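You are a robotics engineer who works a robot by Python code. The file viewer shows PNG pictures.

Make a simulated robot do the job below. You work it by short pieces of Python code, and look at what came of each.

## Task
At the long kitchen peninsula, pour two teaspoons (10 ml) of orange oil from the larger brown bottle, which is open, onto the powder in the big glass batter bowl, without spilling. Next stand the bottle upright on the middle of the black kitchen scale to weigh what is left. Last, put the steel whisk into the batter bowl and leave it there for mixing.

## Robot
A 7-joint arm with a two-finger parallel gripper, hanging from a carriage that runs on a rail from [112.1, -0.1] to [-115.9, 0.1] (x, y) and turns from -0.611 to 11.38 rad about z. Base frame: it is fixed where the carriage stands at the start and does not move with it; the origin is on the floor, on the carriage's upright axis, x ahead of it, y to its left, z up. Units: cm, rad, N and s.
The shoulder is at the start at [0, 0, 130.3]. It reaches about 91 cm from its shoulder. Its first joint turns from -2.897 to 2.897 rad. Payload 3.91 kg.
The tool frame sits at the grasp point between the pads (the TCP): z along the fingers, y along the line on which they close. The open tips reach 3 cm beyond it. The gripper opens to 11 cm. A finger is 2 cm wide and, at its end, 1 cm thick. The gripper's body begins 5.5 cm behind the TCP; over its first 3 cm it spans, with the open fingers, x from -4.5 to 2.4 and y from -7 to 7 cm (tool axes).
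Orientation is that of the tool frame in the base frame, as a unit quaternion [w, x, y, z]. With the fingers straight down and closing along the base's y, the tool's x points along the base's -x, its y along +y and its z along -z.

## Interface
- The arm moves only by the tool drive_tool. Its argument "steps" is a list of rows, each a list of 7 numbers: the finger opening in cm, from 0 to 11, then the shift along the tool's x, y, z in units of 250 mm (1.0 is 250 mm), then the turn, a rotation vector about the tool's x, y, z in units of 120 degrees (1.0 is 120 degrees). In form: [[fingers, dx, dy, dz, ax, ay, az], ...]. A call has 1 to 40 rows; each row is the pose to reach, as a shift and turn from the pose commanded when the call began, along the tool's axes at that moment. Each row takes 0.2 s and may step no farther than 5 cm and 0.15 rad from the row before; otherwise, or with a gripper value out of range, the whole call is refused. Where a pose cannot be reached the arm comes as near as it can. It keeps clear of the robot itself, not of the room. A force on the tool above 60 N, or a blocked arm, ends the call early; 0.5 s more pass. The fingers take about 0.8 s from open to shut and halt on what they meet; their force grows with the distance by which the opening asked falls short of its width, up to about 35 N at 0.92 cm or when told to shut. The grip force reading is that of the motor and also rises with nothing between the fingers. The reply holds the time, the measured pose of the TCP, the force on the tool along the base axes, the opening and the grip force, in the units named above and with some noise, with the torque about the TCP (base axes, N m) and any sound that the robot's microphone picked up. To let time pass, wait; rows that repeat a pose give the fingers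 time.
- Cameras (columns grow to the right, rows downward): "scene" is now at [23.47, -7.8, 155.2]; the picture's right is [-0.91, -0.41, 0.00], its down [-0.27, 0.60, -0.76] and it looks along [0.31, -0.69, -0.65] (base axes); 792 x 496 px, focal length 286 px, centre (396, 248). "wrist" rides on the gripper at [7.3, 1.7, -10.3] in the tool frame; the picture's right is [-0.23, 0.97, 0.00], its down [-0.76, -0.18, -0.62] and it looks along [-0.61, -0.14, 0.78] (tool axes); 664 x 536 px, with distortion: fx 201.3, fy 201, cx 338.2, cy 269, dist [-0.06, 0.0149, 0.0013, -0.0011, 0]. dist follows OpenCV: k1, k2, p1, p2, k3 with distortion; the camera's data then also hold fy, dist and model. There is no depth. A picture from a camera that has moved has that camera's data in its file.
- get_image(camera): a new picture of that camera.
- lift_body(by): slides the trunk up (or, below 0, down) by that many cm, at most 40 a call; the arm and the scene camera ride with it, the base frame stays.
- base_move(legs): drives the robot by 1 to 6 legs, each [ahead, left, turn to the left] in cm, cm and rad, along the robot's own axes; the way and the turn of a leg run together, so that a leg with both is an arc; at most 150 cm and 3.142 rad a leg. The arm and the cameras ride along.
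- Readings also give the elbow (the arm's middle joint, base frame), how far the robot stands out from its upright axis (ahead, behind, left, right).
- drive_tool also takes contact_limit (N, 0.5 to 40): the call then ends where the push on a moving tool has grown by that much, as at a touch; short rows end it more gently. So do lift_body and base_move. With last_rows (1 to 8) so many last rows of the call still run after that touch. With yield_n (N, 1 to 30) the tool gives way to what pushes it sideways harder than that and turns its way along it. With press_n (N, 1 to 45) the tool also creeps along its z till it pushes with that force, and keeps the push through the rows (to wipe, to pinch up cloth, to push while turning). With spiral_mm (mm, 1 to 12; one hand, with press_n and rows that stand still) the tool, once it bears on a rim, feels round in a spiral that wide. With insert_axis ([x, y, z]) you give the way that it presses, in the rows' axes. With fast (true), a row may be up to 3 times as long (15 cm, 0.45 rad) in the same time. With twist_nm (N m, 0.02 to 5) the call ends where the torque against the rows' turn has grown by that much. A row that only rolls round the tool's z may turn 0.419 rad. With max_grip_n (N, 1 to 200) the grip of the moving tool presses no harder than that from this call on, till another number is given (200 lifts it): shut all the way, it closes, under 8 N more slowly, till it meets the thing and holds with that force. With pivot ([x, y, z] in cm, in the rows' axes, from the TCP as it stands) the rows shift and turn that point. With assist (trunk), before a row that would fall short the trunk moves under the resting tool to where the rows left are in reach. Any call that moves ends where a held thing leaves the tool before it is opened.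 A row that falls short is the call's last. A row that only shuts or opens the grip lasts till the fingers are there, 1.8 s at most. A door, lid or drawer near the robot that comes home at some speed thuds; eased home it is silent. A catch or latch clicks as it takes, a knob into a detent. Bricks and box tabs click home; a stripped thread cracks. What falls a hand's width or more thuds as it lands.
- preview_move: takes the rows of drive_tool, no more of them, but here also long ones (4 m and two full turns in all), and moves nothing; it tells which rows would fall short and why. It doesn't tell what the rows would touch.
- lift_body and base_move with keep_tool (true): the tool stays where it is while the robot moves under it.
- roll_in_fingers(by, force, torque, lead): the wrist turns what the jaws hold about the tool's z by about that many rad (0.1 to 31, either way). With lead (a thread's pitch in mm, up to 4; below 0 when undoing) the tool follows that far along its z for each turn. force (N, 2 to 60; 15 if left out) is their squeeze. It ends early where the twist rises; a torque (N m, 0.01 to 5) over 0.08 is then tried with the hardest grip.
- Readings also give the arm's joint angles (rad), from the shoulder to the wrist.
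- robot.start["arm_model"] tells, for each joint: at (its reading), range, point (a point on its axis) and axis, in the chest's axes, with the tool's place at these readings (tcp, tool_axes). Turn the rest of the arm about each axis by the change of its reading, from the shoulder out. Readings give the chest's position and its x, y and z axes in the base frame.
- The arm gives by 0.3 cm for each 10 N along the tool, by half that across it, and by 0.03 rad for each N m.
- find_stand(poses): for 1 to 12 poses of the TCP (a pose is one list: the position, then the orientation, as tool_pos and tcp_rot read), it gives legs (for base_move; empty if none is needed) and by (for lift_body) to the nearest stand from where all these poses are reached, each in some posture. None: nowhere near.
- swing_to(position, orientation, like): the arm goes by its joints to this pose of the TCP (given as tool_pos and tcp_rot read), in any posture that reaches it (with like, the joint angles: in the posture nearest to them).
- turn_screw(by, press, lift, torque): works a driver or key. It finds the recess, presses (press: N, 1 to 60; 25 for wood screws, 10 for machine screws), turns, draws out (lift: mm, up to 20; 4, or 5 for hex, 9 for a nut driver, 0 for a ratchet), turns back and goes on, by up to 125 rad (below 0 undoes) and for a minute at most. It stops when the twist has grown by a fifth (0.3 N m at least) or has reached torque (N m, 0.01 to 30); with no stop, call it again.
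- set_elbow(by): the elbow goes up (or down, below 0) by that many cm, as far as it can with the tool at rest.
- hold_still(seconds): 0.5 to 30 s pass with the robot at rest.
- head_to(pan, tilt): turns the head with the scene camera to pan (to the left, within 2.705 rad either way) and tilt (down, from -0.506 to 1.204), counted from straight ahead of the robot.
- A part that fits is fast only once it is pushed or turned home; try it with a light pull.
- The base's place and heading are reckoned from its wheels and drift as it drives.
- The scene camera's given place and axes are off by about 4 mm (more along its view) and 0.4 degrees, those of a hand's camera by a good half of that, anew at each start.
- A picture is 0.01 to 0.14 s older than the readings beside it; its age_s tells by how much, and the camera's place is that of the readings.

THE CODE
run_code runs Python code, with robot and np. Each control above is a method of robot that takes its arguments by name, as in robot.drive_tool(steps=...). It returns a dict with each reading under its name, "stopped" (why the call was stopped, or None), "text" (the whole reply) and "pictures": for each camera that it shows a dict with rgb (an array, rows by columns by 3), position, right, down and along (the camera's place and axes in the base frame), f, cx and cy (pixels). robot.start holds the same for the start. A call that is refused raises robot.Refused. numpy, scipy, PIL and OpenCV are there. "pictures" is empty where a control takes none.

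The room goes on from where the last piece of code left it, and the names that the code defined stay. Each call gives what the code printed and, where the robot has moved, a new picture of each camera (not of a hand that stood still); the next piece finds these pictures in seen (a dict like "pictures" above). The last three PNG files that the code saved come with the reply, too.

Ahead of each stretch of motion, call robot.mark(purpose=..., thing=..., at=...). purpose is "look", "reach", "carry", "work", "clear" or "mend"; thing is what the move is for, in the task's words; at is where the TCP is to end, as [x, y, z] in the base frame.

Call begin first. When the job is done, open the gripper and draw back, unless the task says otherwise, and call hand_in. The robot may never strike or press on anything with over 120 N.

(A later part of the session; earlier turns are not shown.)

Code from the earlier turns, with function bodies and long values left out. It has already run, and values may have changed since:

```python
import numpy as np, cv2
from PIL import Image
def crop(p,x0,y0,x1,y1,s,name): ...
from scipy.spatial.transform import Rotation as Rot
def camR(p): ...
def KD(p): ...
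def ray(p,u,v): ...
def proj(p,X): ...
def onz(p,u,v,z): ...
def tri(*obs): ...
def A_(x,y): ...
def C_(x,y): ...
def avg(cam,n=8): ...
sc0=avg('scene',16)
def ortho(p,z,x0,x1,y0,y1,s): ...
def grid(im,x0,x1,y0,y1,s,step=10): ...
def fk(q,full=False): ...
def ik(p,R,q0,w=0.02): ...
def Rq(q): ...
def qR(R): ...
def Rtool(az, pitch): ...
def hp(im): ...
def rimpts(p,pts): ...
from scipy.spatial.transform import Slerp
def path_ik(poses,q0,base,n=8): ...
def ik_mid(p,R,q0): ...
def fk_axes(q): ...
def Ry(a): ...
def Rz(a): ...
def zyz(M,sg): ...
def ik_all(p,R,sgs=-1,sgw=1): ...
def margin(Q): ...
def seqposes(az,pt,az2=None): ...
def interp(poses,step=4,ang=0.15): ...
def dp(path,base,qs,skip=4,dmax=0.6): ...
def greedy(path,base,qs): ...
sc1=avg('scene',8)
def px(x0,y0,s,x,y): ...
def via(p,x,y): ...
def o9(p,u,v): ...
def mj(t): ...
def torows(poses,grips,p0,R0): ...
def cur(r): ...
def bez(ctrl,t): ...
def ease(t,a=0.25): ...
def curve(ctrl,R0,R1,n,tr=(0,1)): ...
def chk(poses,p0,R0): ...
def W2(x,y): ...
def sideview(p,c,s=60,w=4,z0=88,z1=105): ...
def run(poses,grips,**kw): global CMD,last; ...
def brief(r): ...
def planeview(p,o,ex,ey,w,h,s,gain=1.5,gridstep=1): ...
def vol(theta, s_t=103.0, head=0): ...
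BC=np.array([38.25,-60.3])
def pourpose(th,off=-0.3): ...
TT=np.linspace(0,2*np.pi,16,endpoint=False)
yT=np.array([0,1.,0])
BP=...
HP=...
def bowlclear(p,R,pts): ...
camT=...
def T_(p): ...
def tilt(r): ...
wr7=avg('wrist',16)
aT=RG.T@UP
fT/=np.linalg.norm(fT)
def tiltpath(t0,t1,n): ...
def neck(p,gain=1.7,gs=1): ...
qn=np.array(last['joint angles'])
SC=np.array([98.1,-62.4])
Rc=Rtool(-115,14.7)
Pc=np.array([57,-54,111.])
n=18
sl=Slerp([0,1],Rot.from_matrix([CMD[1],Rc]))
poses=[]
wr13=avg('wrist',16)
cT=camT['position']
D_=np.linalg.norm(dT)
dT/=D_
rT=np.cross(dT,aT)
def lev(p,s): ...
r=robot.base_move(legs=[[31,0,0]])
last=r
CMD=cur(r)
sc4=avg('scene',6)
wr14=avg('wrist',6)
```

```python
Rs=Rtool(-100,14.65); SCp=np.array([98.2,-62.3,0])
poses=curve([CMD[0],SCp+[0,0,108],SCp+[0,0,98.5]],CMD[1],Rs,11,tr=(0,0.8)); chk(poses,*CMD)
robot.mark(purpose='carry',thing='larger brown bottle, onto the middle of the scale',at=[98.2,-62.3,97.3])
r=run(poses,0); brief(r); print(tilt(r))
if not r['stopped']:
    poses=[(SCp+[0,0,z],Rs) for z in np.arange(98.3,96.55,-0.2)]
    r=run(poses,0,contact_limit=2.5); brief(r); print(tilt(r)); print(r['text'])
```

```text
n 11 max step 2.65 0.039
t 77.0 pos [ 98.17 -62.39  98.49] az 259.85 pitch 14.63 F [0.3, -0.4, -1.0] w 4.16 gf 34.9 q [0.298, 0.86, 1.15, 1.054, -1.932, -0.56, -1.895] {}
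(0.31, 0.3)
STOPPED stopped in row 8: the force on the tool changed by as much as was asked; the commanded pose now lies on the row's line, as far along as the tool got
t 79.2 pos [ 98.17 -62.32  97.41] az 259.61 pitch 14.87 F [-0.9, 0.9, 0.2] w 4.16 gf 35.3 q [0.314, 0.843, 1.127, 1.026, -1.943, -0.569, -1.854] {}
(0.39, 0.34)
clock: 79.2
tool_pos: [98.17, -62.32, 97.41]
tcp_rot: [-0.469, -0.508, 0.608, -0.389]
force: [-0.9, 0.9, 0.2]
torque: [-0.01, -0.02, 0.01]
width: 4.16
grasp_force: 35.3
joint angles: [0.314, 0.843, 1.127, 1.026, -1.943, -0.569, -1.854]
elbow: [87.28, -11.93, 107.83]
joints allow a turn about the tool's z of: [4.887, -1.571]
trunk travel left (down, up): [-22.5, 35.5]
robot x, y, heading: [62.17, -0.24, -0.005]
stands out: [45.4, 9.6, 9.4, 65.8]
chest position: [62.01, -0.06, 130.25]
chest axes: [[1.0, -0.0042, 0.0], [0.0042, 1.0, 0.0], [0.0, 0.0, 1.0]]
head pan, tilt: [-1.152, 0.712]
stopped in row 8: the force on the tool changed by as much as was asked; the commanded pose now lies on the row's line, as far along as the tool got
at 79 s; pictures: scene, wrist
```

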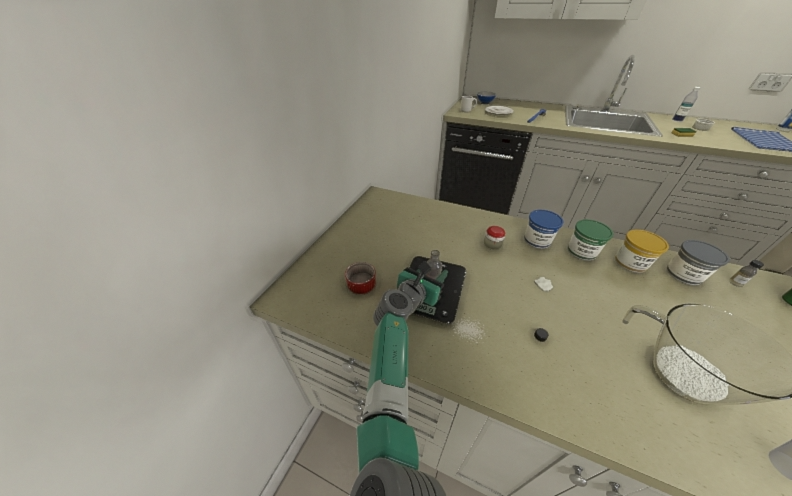

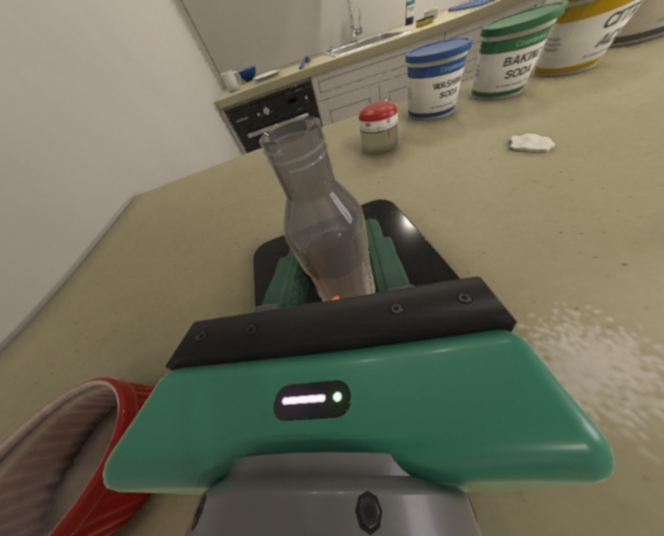

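```python
qn=np.array(last['joint angles'])
def RW(az,pitch,roll=180): return Rtool(az,pitch)@Rz(np.radians(roll))
Pret=np.array([98.5,-46,110.]); Rret=Rtool(-100,30)
q1=greedy(interp([CMD,(CMD[0]-7*Rs[:,2],Rs),(Pret,Rret)],3,0.1),np.array([62,0,130.3]),qn); print(q1[-1].round(2),margin(q1).min())
for bx in(5,10,15,20,25):
  for azp in(-105,-130):
    dx=bx-62; base=np.array([bx,0,130.3])
    Pg=np.array([2.5,-56.5,94.5]); Rgw=RW(-105,72); Pp=Pg-9*Rgw[:,2]
    path=[(bez([Pret+[dx,0,0],np.array([25,-45,122]),Pp-10*Rgw[:,2],Pp],t),RW(-100-5*t,30+42*t,180*t)) for t in np.linspace(0,1,30)]
    h=np.array([np.cos(np.radians(azp)),np.sin(np.radians(azp)),0])
    path+=interp([(Pp,Rgw),(Pg,Rgw),(Pg+[0,0,20],RW(-105,85)),(np.r_[BC,121]-12*h,RW(azp,110)),(np.r_[BC,110]-12*h,RW(azp,107))],3,0.1)[1:]
    qq=greedy(path,base,q1[-1]); b,qd=dp(path,base,q1[-1])
    print(bx,azp,round(b,2),None if qq is None else (margin(qq).min().round(2),np.abs(np.diff(qq,axis=0)).max().round(2),qq[32].round(2),qq[-1].round(2)))
```

```text
[-0.26  1.08  1.42  1.78 -1.49 -0.81 -2.71] 0.28890824215346944
5 -105 0.21 (np.float64(0.14), np.float64(0.13), array([ 0.84,  1.65,  2.01,  1.66, -1.4 , -0.91, -0.75]), array([ 0.53,  1.74,  1.9 ,  1.03, -1.79, -1.66,  0.33]))
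5 -130 0.27 (np.float64(0.22), np.float64(0.13), array([ 0.84,  1.65,  2.01,  1.66, -1.4 , -0.91, -0.75]), array([ 0.59,  1.71,  1.91,  0.84, -1.67, -1.6 ,  0.87]))
10 -105 0.2 (np.float64(0.18), np.float64(0.14), array([ 0.96,  1.68,  2.04,  1.65, -1.42, -0.89, -0.86]), array([ 0.53,  1.79,  1.93,  1.19, -1.86, -1.62,  0.19]))
10 -130 0.24 (np.float64(0.22), np.float64(0.14), array([ 0.96,  1.68,  2.04,  1.65, -1.42, -0.89, -0.86]), array([ 0.57,  1.76,  1.94,  1.05, -1.74, -1.58,  0.7 ]))
15 -105 0.19 (np.float64(0.17), np.float64(0.14), array([ 1.07,  1.68,  2.04,  1.61, -1.41, -0.91, -0.94]), array([ 0.54,  1.81,  1.92,  1.32, -1.88, -1.6 ,  0.06]))
15 -130 0.23 (np.float64(0.17), np.float64(0.14), array([ 1.07,  1.68,  2.04,  1.61, -1.41, -0.91, -0.94]), array([ 0.57,  1.79,  1.93,  1.2 , -1.75, -1.58,  0.56]))
20 -105 0.21 (np.float64(0.11), np.float64(0.14), array([ 1.16,  1.61,  1.96,  1.56, -1.36, -1.01, -0.98]), array([ 0.55,  1.76,  1.82,  1.42, -1.83, -1.65, -0.09]))
20 -130 0.22 (np.float64(0.11), np.float64(0.14), array([ 1.16,  1.61,  1.96,  1.56, -1.36, -1.01, -0.98]), array([ 0.57,  1.75,  1.83,  1.32, -1.69, -1.64,  0.42]))
25 -105 0.19 (np.float64(0.04), np.float64(0.14), array([ 1.26,  1.56,  1.92,  1.48, -1.34, -1.06, -1.02]), array([ 0.59,  1.74,  1.78,  1.49, -1.82, -1.67, -0.21]))
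25 -130 0.2 (np.float64(0.04), np.float64(0.14), array([ 1.26,  1.56,  1.92,  1.48, -1.34, -1.06, -1.02]), array([ 0.6 ,  1.73,  1.78,  1.41, -1.68, -1.68,  0.29]))
at 79 s; pictures: none, as the robot has not moved
```

```python
robot.mark(purpose='clear',thing='larger brown bottle on the scale',at=Pret.tolist())
p0,R0=CMD; Rret=Rtool(-105,30)
poses=[CMD]+curve([p0,p0-12*Rs[:,2],Pret],R0,Rret,10,tr=(0.35,1)); chk(poses,*CMD)
r=run(poses,[7.5]*len(poses)); brief(r)
wr15=avg('wrist',8); sc5=avg('scene',8)
Image.fromarray(np.hstack([grid(ortho(p,92.8,85,112,-78,-47,22),85,112,-78,-47,22,5) for p in(sc5,wr15)])).save('a.png')
```

```text
n 11 max step 2.86 0.057
t 82.1 pos [ 98.37 -45.99 110.11] az 255.43 pitch 29.74 F [-0.5, 0.0, 0.7] w 7.48 gf 0.2 q [-0.257, 1.107, 1.428, 1.737, -1.628, -0.824, -2.569] {}
at 82 s; pictures: scene, wrist, a.png
```

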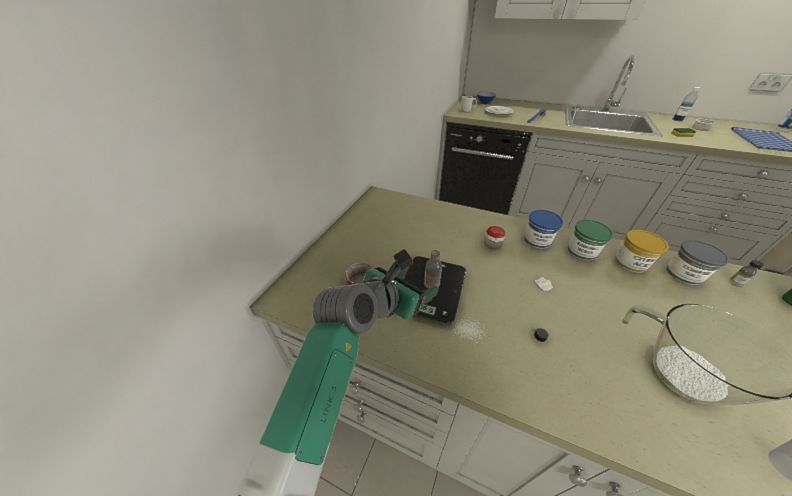

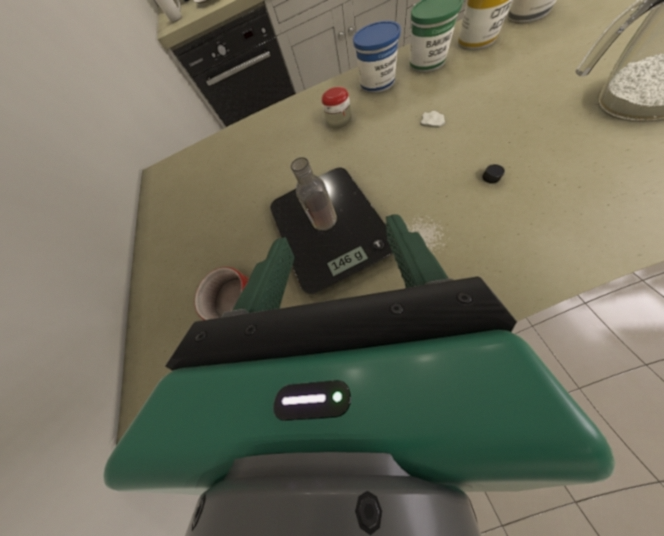

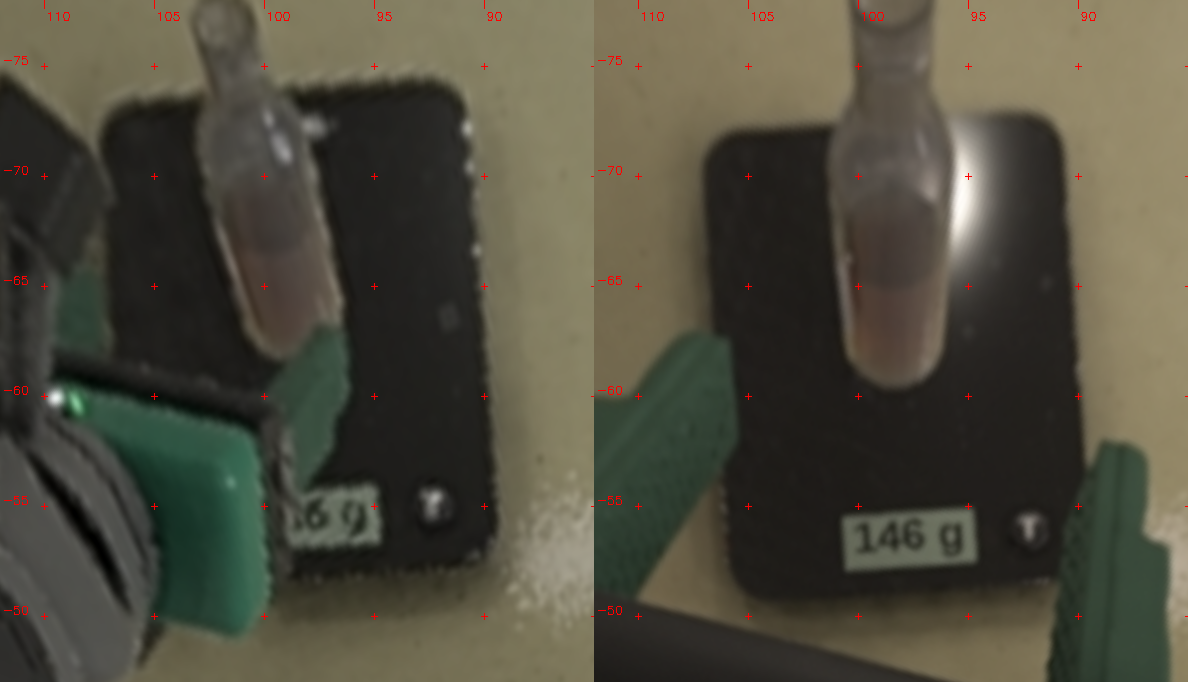

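```python
robot.mark(purpose='reach',thing='steel whisk',at=[2.3,-56.5,94.5])
r=robot.base_move(legs=[[-48,0,0]]); last=r; brief(r); print(r['stopped'],r['robot x, y, heading'],r['chest position']); CMD=cur(r)
sc6=avg('scene',8)
Image.fromarray(np.hstack([grid(ortho(p,92.3,-14,12,-84,-46,20),-14,12,-84,-46,20,5) for p in(sc0,sc1,sc6)])).save('a.png')
```

```text
t 85.1 pos [ 51.93 -45.44 109.92] az 256.21 pitch 29.75 F [0.5, -0.2, 0.9] w 7.48 gf 0.1 q [-0.255, 1.107, 1.428, 1.735, -1.63, -0.824, -2.567] {}
None [14.49, 0.2, 0.007] [14.96, 0.06, 130.27]
at 85 s; pictures: scene, wrist, a.png
```

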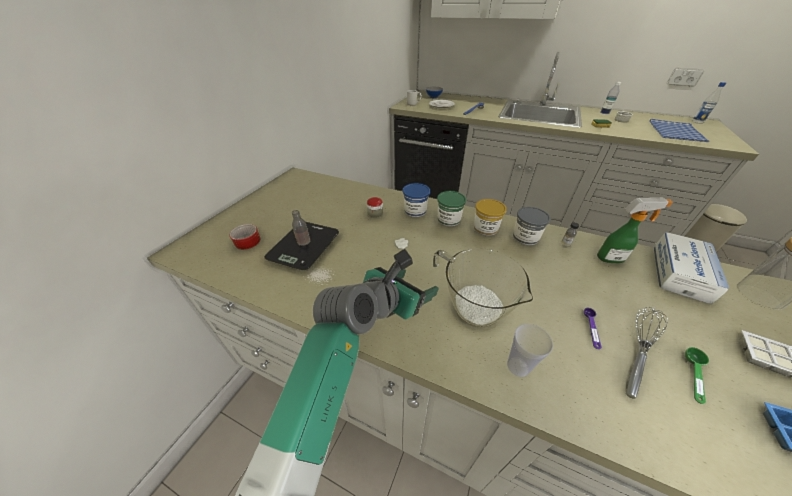

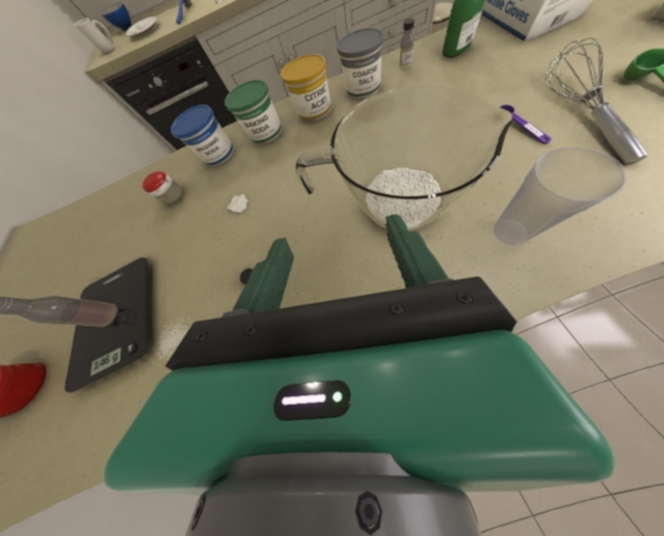

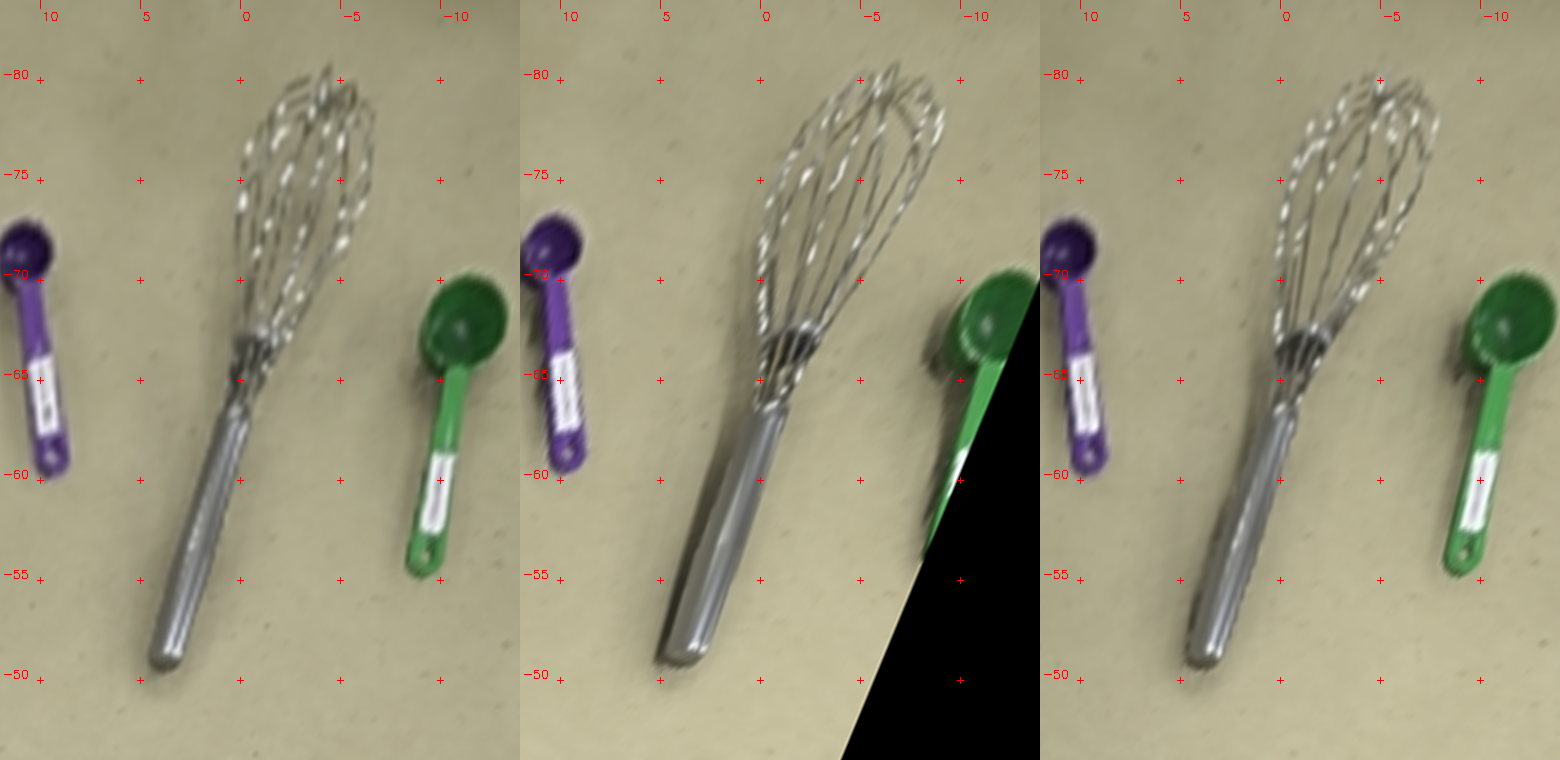

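```python
WAZ=-104.7; WP=76; Rgw=RW(WAZ,WP)
Hc=np.array([2.15,-55.9,92.3]); Pg=Hc-2.2*Rgw[:,2]; Pp=Pg-8*Rgw[:,2]
p0,R0=CMD; n=26; poses=[]
for t in np.linspace(0,1,n+1)[1:]:
    e=float(ease(t,0.2)); er=float(ease(min(t/0.92,1),0.2))
    poses.append((bez([p0,np.array([35,-45,122]),Pp-22*Rgw[:,2],Pp],e),RW(-103.8+(WAZ+103.8)*er,29.75+(WP-29.75)*er,180*er)))
chk(poses,*CMD)
HP2=np.vstack([[[x,y,z] for x in(-1,1) for y in(-4.8,4.8) for z in(3,0,-3)],[[x,y,z] for x in(-4.5,2.4) for y in(-10.5,-5,0,5,10.5) for z in(-5.5,-12)],[[x,y,z] for x in(5,10) for y in(-1,4.5) for z in(-8,-14)]])
def cupclear(p,R,pts):
    X=pts@R.T+p; return np.hypot(np.maximum(np.hypot(X[:,0]-26,X[:,1]+47.5)-4.2,0),np.maximum(X[:,2]-106,0)).min()
print('cup',min(cupclear(p,R,HP2) for p,R in poses),'bowl',min(bowlclear(p,R,HP2) for p,R in poses),'low',min((HP2@R.T+p)[:,2].min() for p,R in poses))
h=np.array([np.cos(np.radians(-115)),np.sin(np.radians(-115)),0])
more=[(Pg,Rgw),(Pg+[0,0,20],RW(-105,85)),(np.r_[BC,121]-12*h,RW(-115,113)),(np.r_[BC,109]-12*h,RW(-115,110))]
print(robot.preview_move(steps=torows(poses+more,[5]*30,*CMD))['text']); print(Pg,Pp)
```

```text
n 26 max step 3.18 0.170
cup 6.850947479870101 bowl 7.279637268997863 low 99.04420733358751
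would fall short: row 24, 25, 26, 27, 28, 29, 30 (row 24: joint 1, 7 at its end (1 is at the shoulder); short by 0.7 cm and 3.019 rad; another posture of the arm reaches the last pose; with assist the robot looks for a place from which the rows are in reach)
[  2.28505713 -55.38519285  94.4346506 ] [  2.77617395 -53.51316687 102.19701641]
at 85 s; pictures: scene, wrist
```

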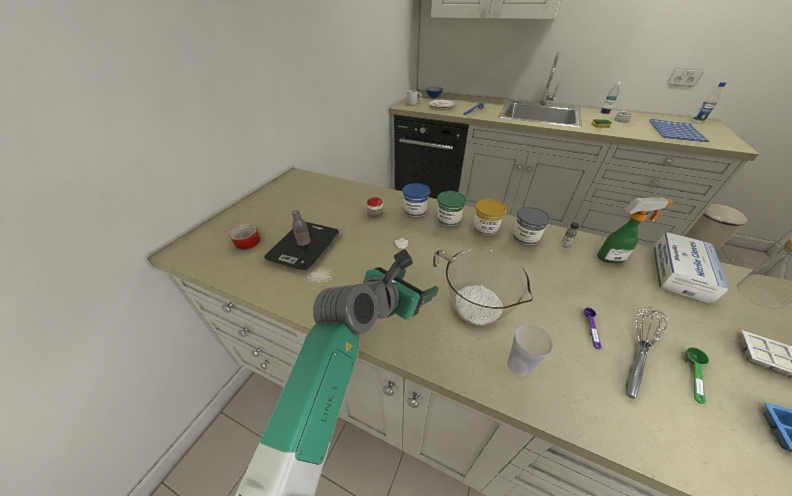

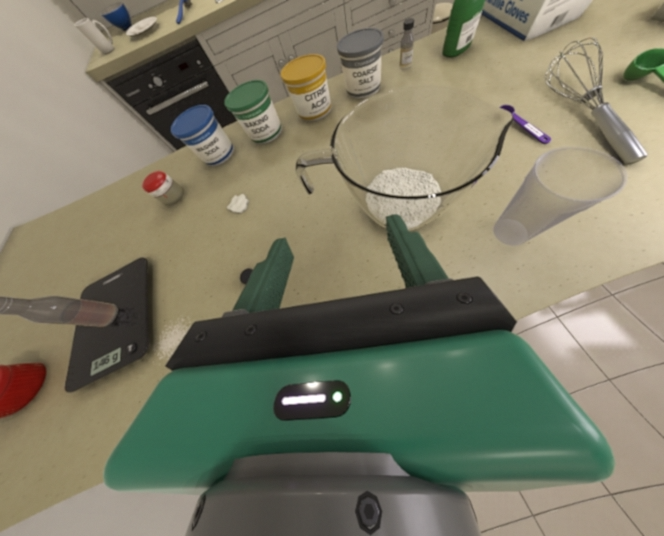

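```python
def torows(poses,grips,p0,R0):
    rows=[]; pv=np.zeros(3)
    for (p,R),g in zip(poses,grips):
        v=Rot.from_matrix(R0.T@R).as_rotvec(); m=np.linalg.norm(v)
        if m>1e-6:
            w=v-2*np.pi*v/m
            if np.linalg.norm(w-pv)<np.linalg.norm(v-pv): v=w
        pv=v; rows.append([float(g)]+(R0.T@(p-p0)/25).tolist()+(v/np.radians(120)).tolist())
    return rows
n=32; poses=[]
for t in np.linspace(0,1,n+1)[1:]:
    e=float(ease(t,0.2)); er=float(ease(min(t/0.96,1),0.15))
    poses.append((bez([p0,np.array([35,-45,122]),Pp-22*Rgw[:,2],Pp],e),RW(-103.8+(WAZ+103.8)*er,29.75+(WP-29.75)*er,180*er)))
chk(poses,*CMD); rw=np.array(torows(poses,[5]*n,*CMD)); print(np.linalg.norm(np.diff(rw[:,4:],axis=0),axis=1).max()*2.094)
print('cup',min(cupclear(p,R,HP2) for p,R in poses),'bowl',min(bowlclear(p,R,HP2) for p,R in poses))
print(robot.preview_move(steps=torows(poses+more,[5]*36,*CMD))['text'])
```

```text
n 32 max step 2.59 0.125
0.1342032337509635
cup 6.79858799533241 bowl 7.2870922185427665
every row is in reach
at 85 s; pictures: scene, wrist
```

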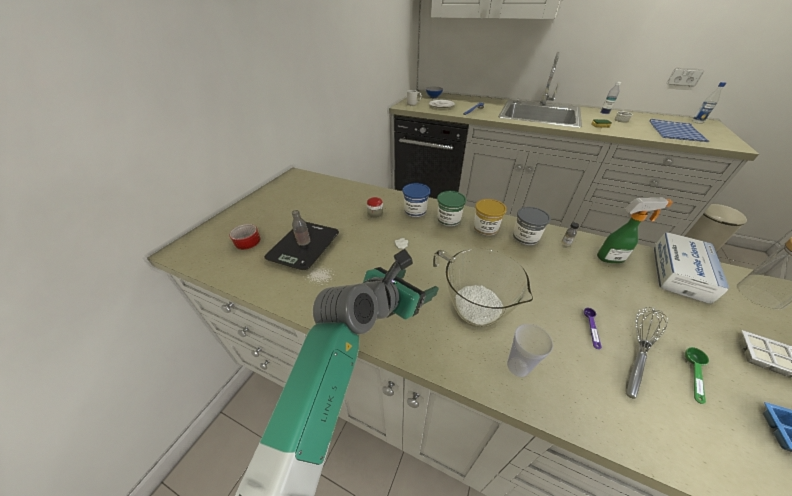

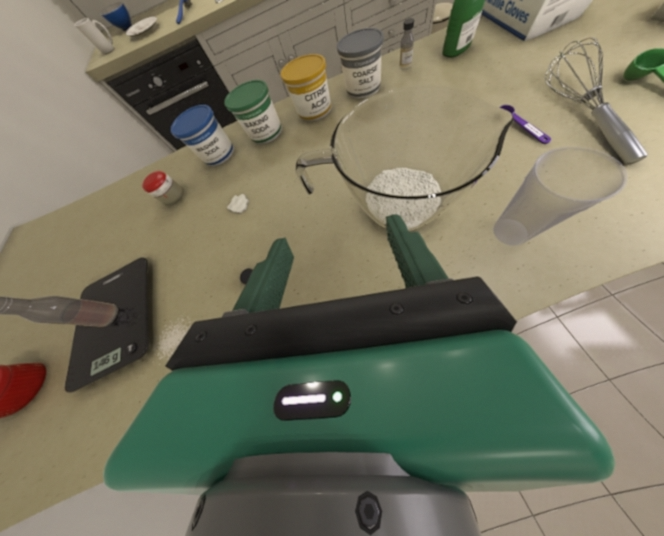

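```python
robot.mark(purpose='reach',thing='steel whisk',at=Pg.tolist())
r=run(poses,np.linspace(7.5,5,n)); brief(r); print(r['elbow'])
wr16=avg('wrist',8); sc7=avg('scene',4)
Image.fromarray(np.hstack([grid(ortho(p,92.3,-10,12,-80,-46,24),-10,12,-80,-46,24,2) for p in(sc6,wr16)])).save('a.png')
```

```text
t 92.2 pos [  2.66 -53.4  102.11] az 75.11 pitch 104.08 F [0.8, 0.5, -0.2] w 4.98 gf 0.0 q [0.97, 1.644, 1.854, 1.756, -1.384, -1.129, -0.948] {}
[32.31, -31.1, 131.7]
at 92 s; pictures: scene, wrist, a.png
```

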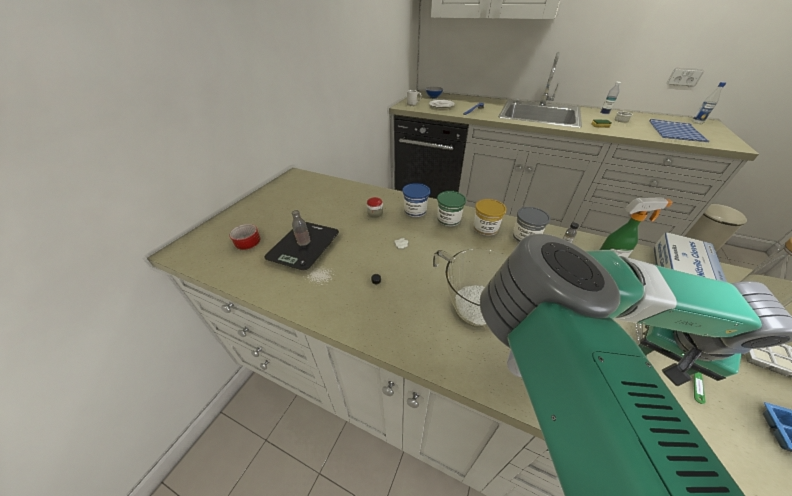

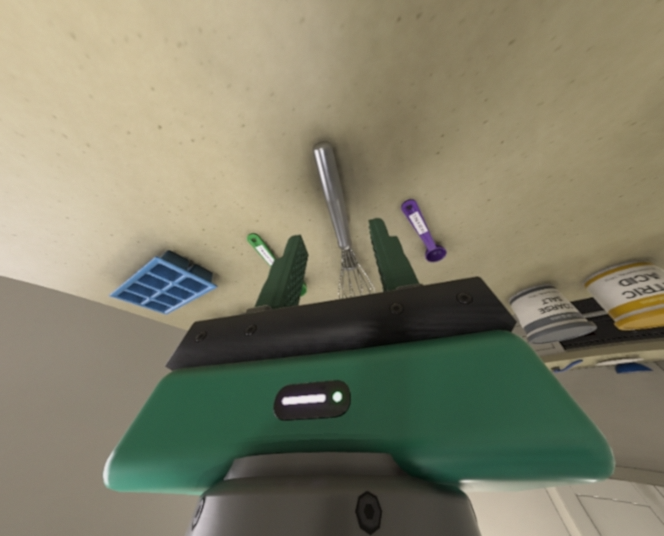

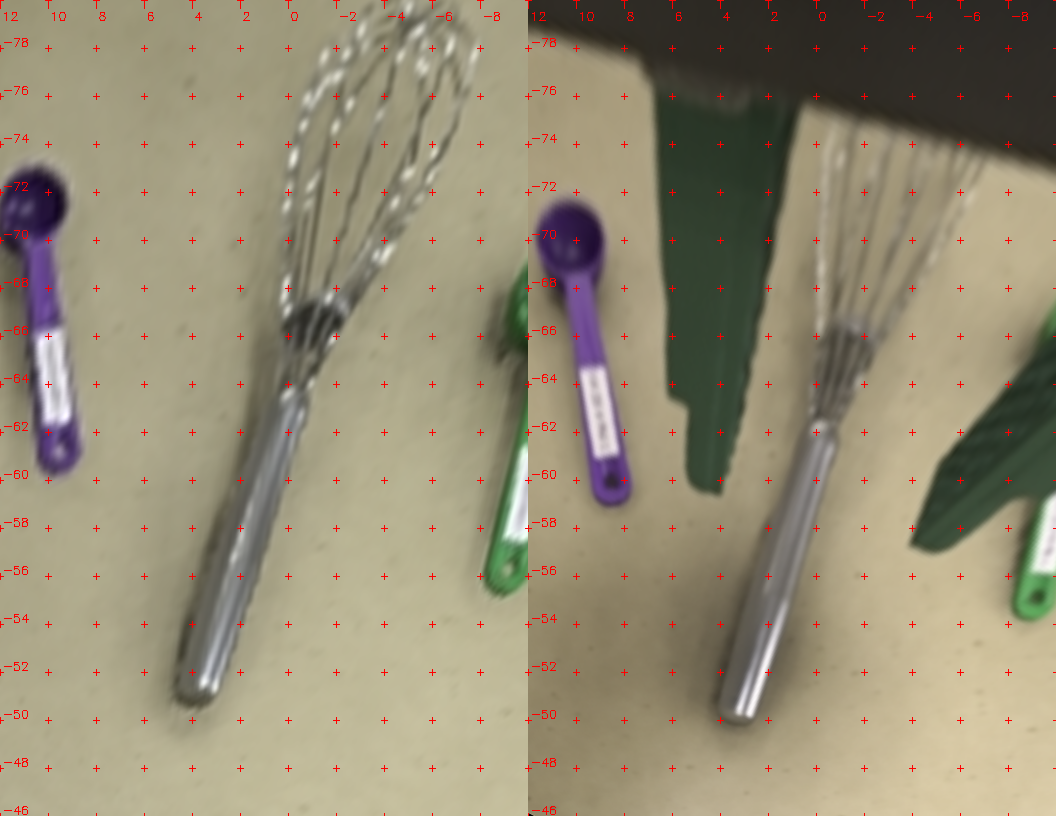

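```python
WAZ=-105.6; Rgw=RW(WAZ,WP); Hc=np.array([1.85,-55.7,92.4]); Pg=Hc-2.15*Rgw[:,2]; print(Pg)
robot.mark(purpose='reach',thing='steel whisk',at=Pg.tolist())
Pn=Pg-0.8*Rgw[:,2]
r=run(curve([CMD[0],Pg-4*Rgw[:,2],Pn],CMD[1],Rgw,6),np.linspace(5,3.8,6)); brief(r)
if not r['stopped']:
    r=run([(Pg-0.4*Rgw[:,2],Rgw),(Pg,Rgw)],3.8,contact_limit=4); brief(r)
if not r['stopped']:
    r=run([CMD],0); brief(r)
wr17=avg('wrist',6); crop(wr17,250,130,430,320,5,'a.png')
```

```text
[  1.98987382 -55.19902826  94.48613581]
t 94.2 pos [  2.11 -55.07  95.31] az 74.10 pitch 103.79 F [-0.2, 0.2, 0.9] w 3.82 gf 0.0 q [1.038, 1.531, 1.936, 1.614, -1.309, -1.051, -0.902] {}
t 95.0 pos [  1.93 -55.32  94.47] az 74.10 pitch 103.79 F [0.8, -0.4, 0.6] w 3.82 gf 0.1 q [1.047, 1.515, 1.941, 1.592, -1.3, -1.045, -0.895] {}
t 95.8 pos [  1.93 -55.33  94.48] az 74.10 pitch 103.79 F [-0.1, 0.7, 0.7] w 1.67 gf 34.5 q [1.047, 1.515, 1.941, 1.592, -1.3, -1.044, -0.895] {}
at 96 s; pictures: scene, wrist, a.png
```

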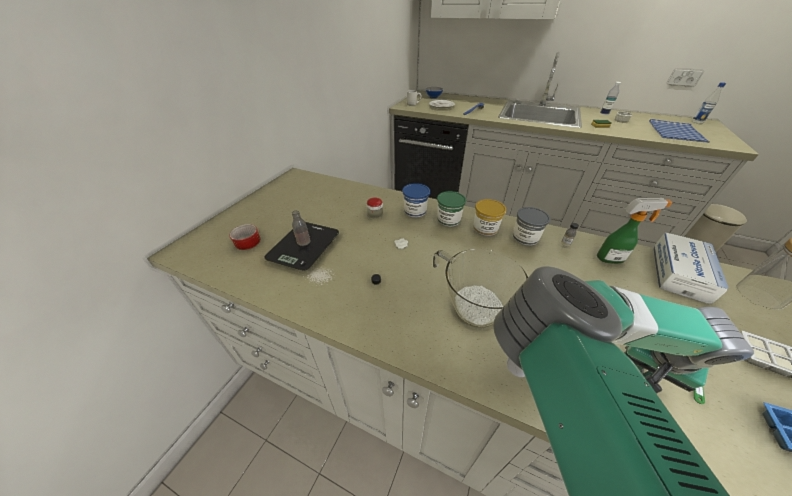

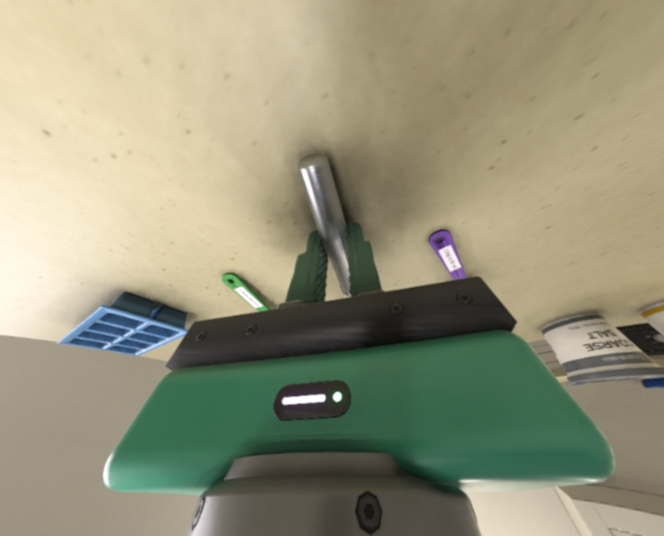

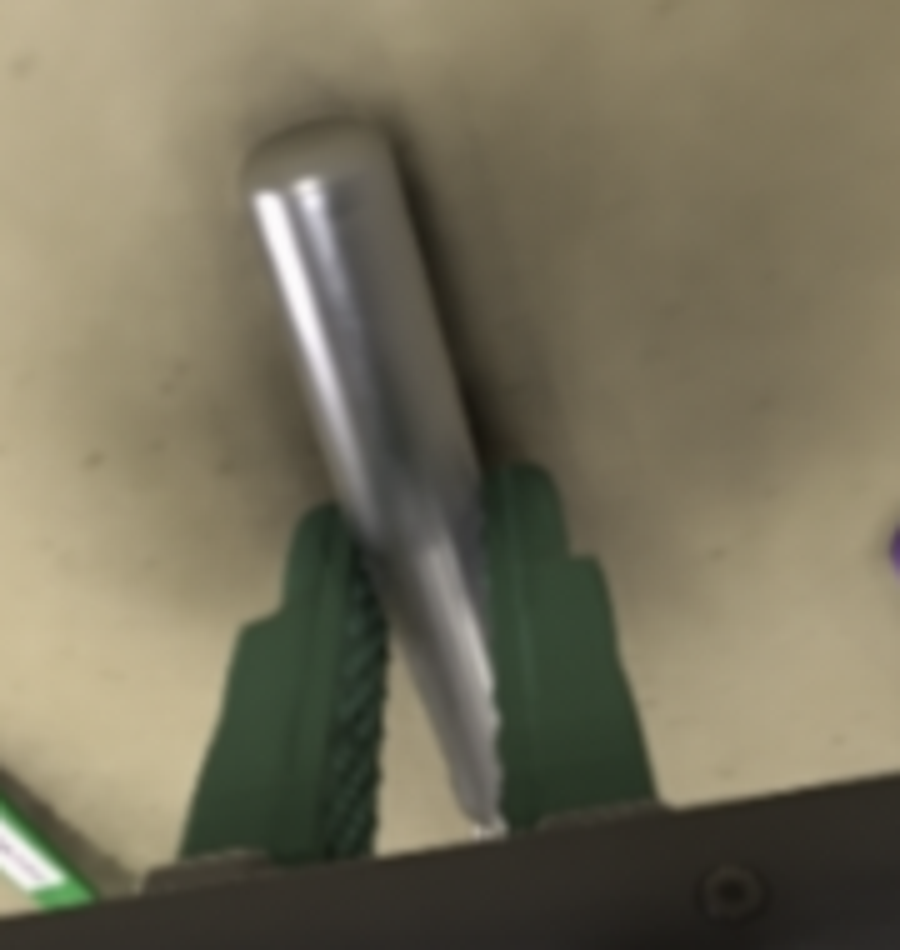

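```python
def vz(p,x,y,z): return (p,*proj(p,[x,y,z])[0])
print('tip',tri(vz(sc0,-4.35,-79.3,92.3),vz(sc1,-6.15,-79.5,92.3),vz(sc6,-5.1,-79.2,92.3)))
Image.fromarray(np.hstack([grid(ortho(p,104.1,24,54,-74,-46,20),24,54,-74,-46,20,2) for p in(sc1,sc6)])).save('a.png')
pW,RWg=CMD
el=np.radians(5.2); uW=np.r_[np.cos(np.radians(WAZ))*np.cos(el),np.sin(np.radians(WAZ))*np.cos(el),np.sin(el)]
uT=RWg.T@uW; HcT=RWg.T@(Hc-pW); nT=np.cross(uT,yT); print(uT,HcT)
WPts=np.array([HcT+uT*(s-6.1)+r_*(np.cos(t)*nT+np.sin(t)*yT) for s,r_ in[(0,.9),(2,.9),(4,.9),(6,.9),(7,.9),(8,.9),(9,.9),(10,.9),(11,.9),(12.5,.8),(15.5,1.15),(18,1.9),(21,2.7),(23.3,3.1),(25,2.85),(26.5,2),(27.5,.5)] for t in TT])
FP=np.array([[x,y,z] for x in(-1,1) for y in(-1.9,0,1.9) for z in(3,0,-3)]+[[x,y,z] for x in(-4.5,2.4) for y in(-10,-5,0,5,10) for z in(-5.5,-9)])
AZW=-115; hW=np.array([np.cos(np.radians(AZW)),np.sin(np.radians(AZW)),0])
def wpose(rho,z,dip):
    R=RW(AZW,WP+5.2+dip); C=np.r_[BC,z]+rho*hW
    return C-R@(HcT+uT*18.2),R
def wclear(p,R,pts):
    X=pts@R.T+p; rr=np.hypot(*(X[:,:2]-BC).T); zz=np.clip(X[:,2],91,104.0); rw=6.25+(zz-93.8)*(9.65-6.25)/10.2
    return (np.hypot(rr-rw,X[:,2]-zz)*np.where(X[:,2]<104,0.95,1)-0.2).min()
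PA,RA=wpose(2.6,100.0,31); print(PA)
n=26; poses=[]
for t in np.linspace(0,1,n+1)[1:]:
    e=float(ease(t,0.2)); er=float(ease(np.clip((t-0.3)/0.65,0,1),0.3))
    poses.append((bez([pW,pW+[0,0,30],PA+[-6,0,16],PA+[0,0,14],PA],e),RW(WAZ+(AZW-WAZ)*er,WP+(5.2+31)*er)))
chk(poses,*CMD)
print([round(float(wclear(p,R,np.vstack([WPts,FP]))),1) for p,R in poses]); print('cup',min(cupclear(p,R,np.vstack([WPts,HP2])) for p,R in poses),'top',max(p[2] for p,R in poses))
for a in[(3.3,97.2,33),(3.3,96.9,33),(2.7,95,39.5),(2.7,94.8,40)]:
    p,R=wpose(*a); print(a,p.round(1),round(wclear(p,R,WPts[:160]),2),round(wclear(p,R,WPts[160:]),2),round(wclear(p,R,FP),2))
print(robot.preview_move(steps=torows(poses+[wpose(3.3,97.2,33),wpose(2.7,94.8,40)],[0]*(n+2),*CMD))['text'])
```

```text
tip (array([ -2.88, -75.57,  95.61]), [0.02, 0.11, 0.09])
[-9.88228381e-01 -8.56451620e-17  1.52985836e-01] [-1.66712654e-15  4.85386509e-16  2.15000000e+00]
[ 43.40090822 -49.25384168 111.36431472]
n 26 max step 4.39 0.055
[15.9, 16.4, 15.3, 15.8, 15.8, 16.3, 17.2, 17.6, 16.6, 15.9, 15.7, 15.8, 14.4, 12.9, 11.4, 9.9, 8.4, 6.9, 5.4, 4.0, 3.1, 2.9, 2.6, 2.3, 2.1, 1.9]
cup 8.945692717701633 top 123.37156849123694
(3.3, 97.2, 33) [ 42.9 -50.3 109.1] 0.32 0.45 2.4
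(3.3, 96.9, 33) [ 42.9 -50.3 108.8] 0.22 0.36 2.19
(2.7, 95, 39.5) [ 42.6 -51.  108.4] -0.15 0.38 1.64
(2.7, 94.8, 40) [ 42.5 -51.1 108.3] -0.17 0.32 1.52
every row is in reach
at 96 s; pictures: scene, wrist, a.png
```

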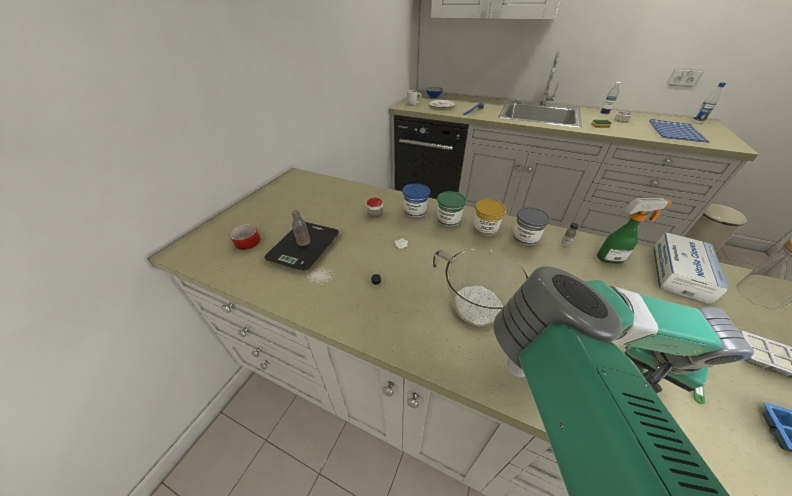

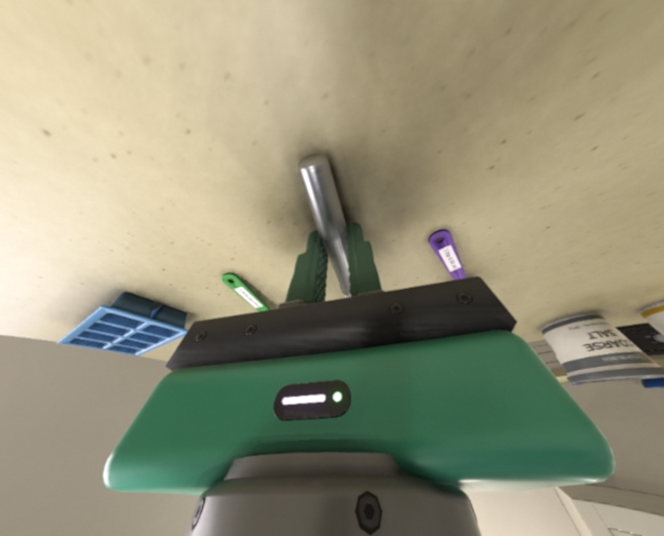

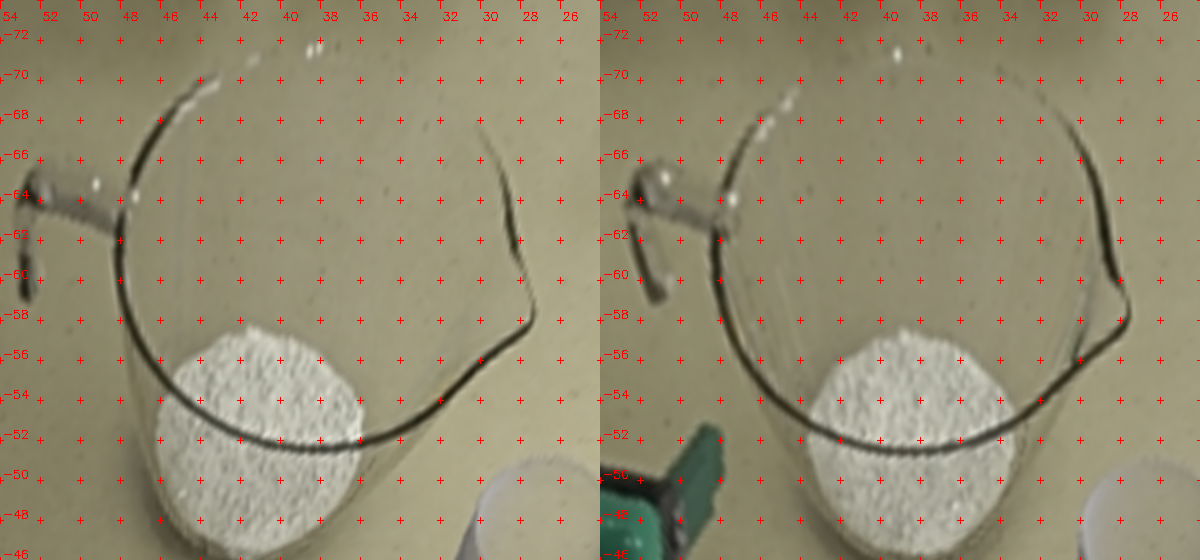

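```python
BC=np.array([38.35,-60.25])
PA,RA=wpose(2.6,100.0,31); n=28; poses=[]
for t in np.linspace(0,1,n+1)[1:]:
    e=float(ease(t,0.28)); er=float(ease(np.clip((t-0.3)/0.62,0,1),0.3))
    poses.append((bez([pW,pW+[0,0,28],PA+[-6,0,14],PA+[0,0,12],PA],e),RW(WAZ+(AZW-WAZ)*er,WP+(5.2+31)*er)))
chk(poses,*CMD); print(min(wclear(p,R,np.vstack([WPts,FP])) for p,R in poses),min(cupclear(p,R,np.vstack([WPts,HP2])) for p,R in poses))
robot.mark(purpose='carry',thing='steel whisk, into the batter bowl',at=wpose(3.3,96.9,33)[0].tolist())
r=run(poses,0); brief(r); print(r['torque'])
wr18=avg('wrist',8); sc8=avg('scene',8)
def overlay(p,sets,box,s):
    x0,y0,x1,y1=box; im=cv2.resize(p['rgb'][y0:y1,x0:x1],None,fx=s,fy=s,interpolation=cv2.INTER_CUBIC)
    for X,col in sets:
        for u,v in proj(p,X): cv2.circle(im,(int((u+.5-x0)*s),int((v+.5-y0)*s)),1,col,-1)
    return im
T=np.linspace(0,2*np.pi,90); rim=np.c_[BC[0]+9.7*np.cos(T),BC[1]+9.7*np.sin(T),np.full(90,104.1)]
p,R=cur(r); axp=np.array([p+R@(HcT+uT*(s-6.1)) for s in np.arange(0,28,1.)])
Image.fromarray(overlay(wr18,[(rim,(255,0,0)),(axp,(0,0,255))],(150,120,520,340),4)).save('a.png')
Image.fromarray(overlay(sc8,[(axp,(0,0,255))],(410,220,560,350),7)).save('b.png')
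```

```text
n 28 max step 4.08 0.054
1.914118943928046 8.74361313743155
t 101.8 pos [ 43.39 -49.16 111.42] az 65.06 pitch 67.89 F [0.4, 0.0, -0.4] w 1.67 gf 34.5 q [0.578, 1.752, 1.841, 1.23, -1.735, -1.756, 0.258] {}
[-0.02, -0.03, 0.0]
at 102 s; pictures: scene, wrist, a.png, b.png
```

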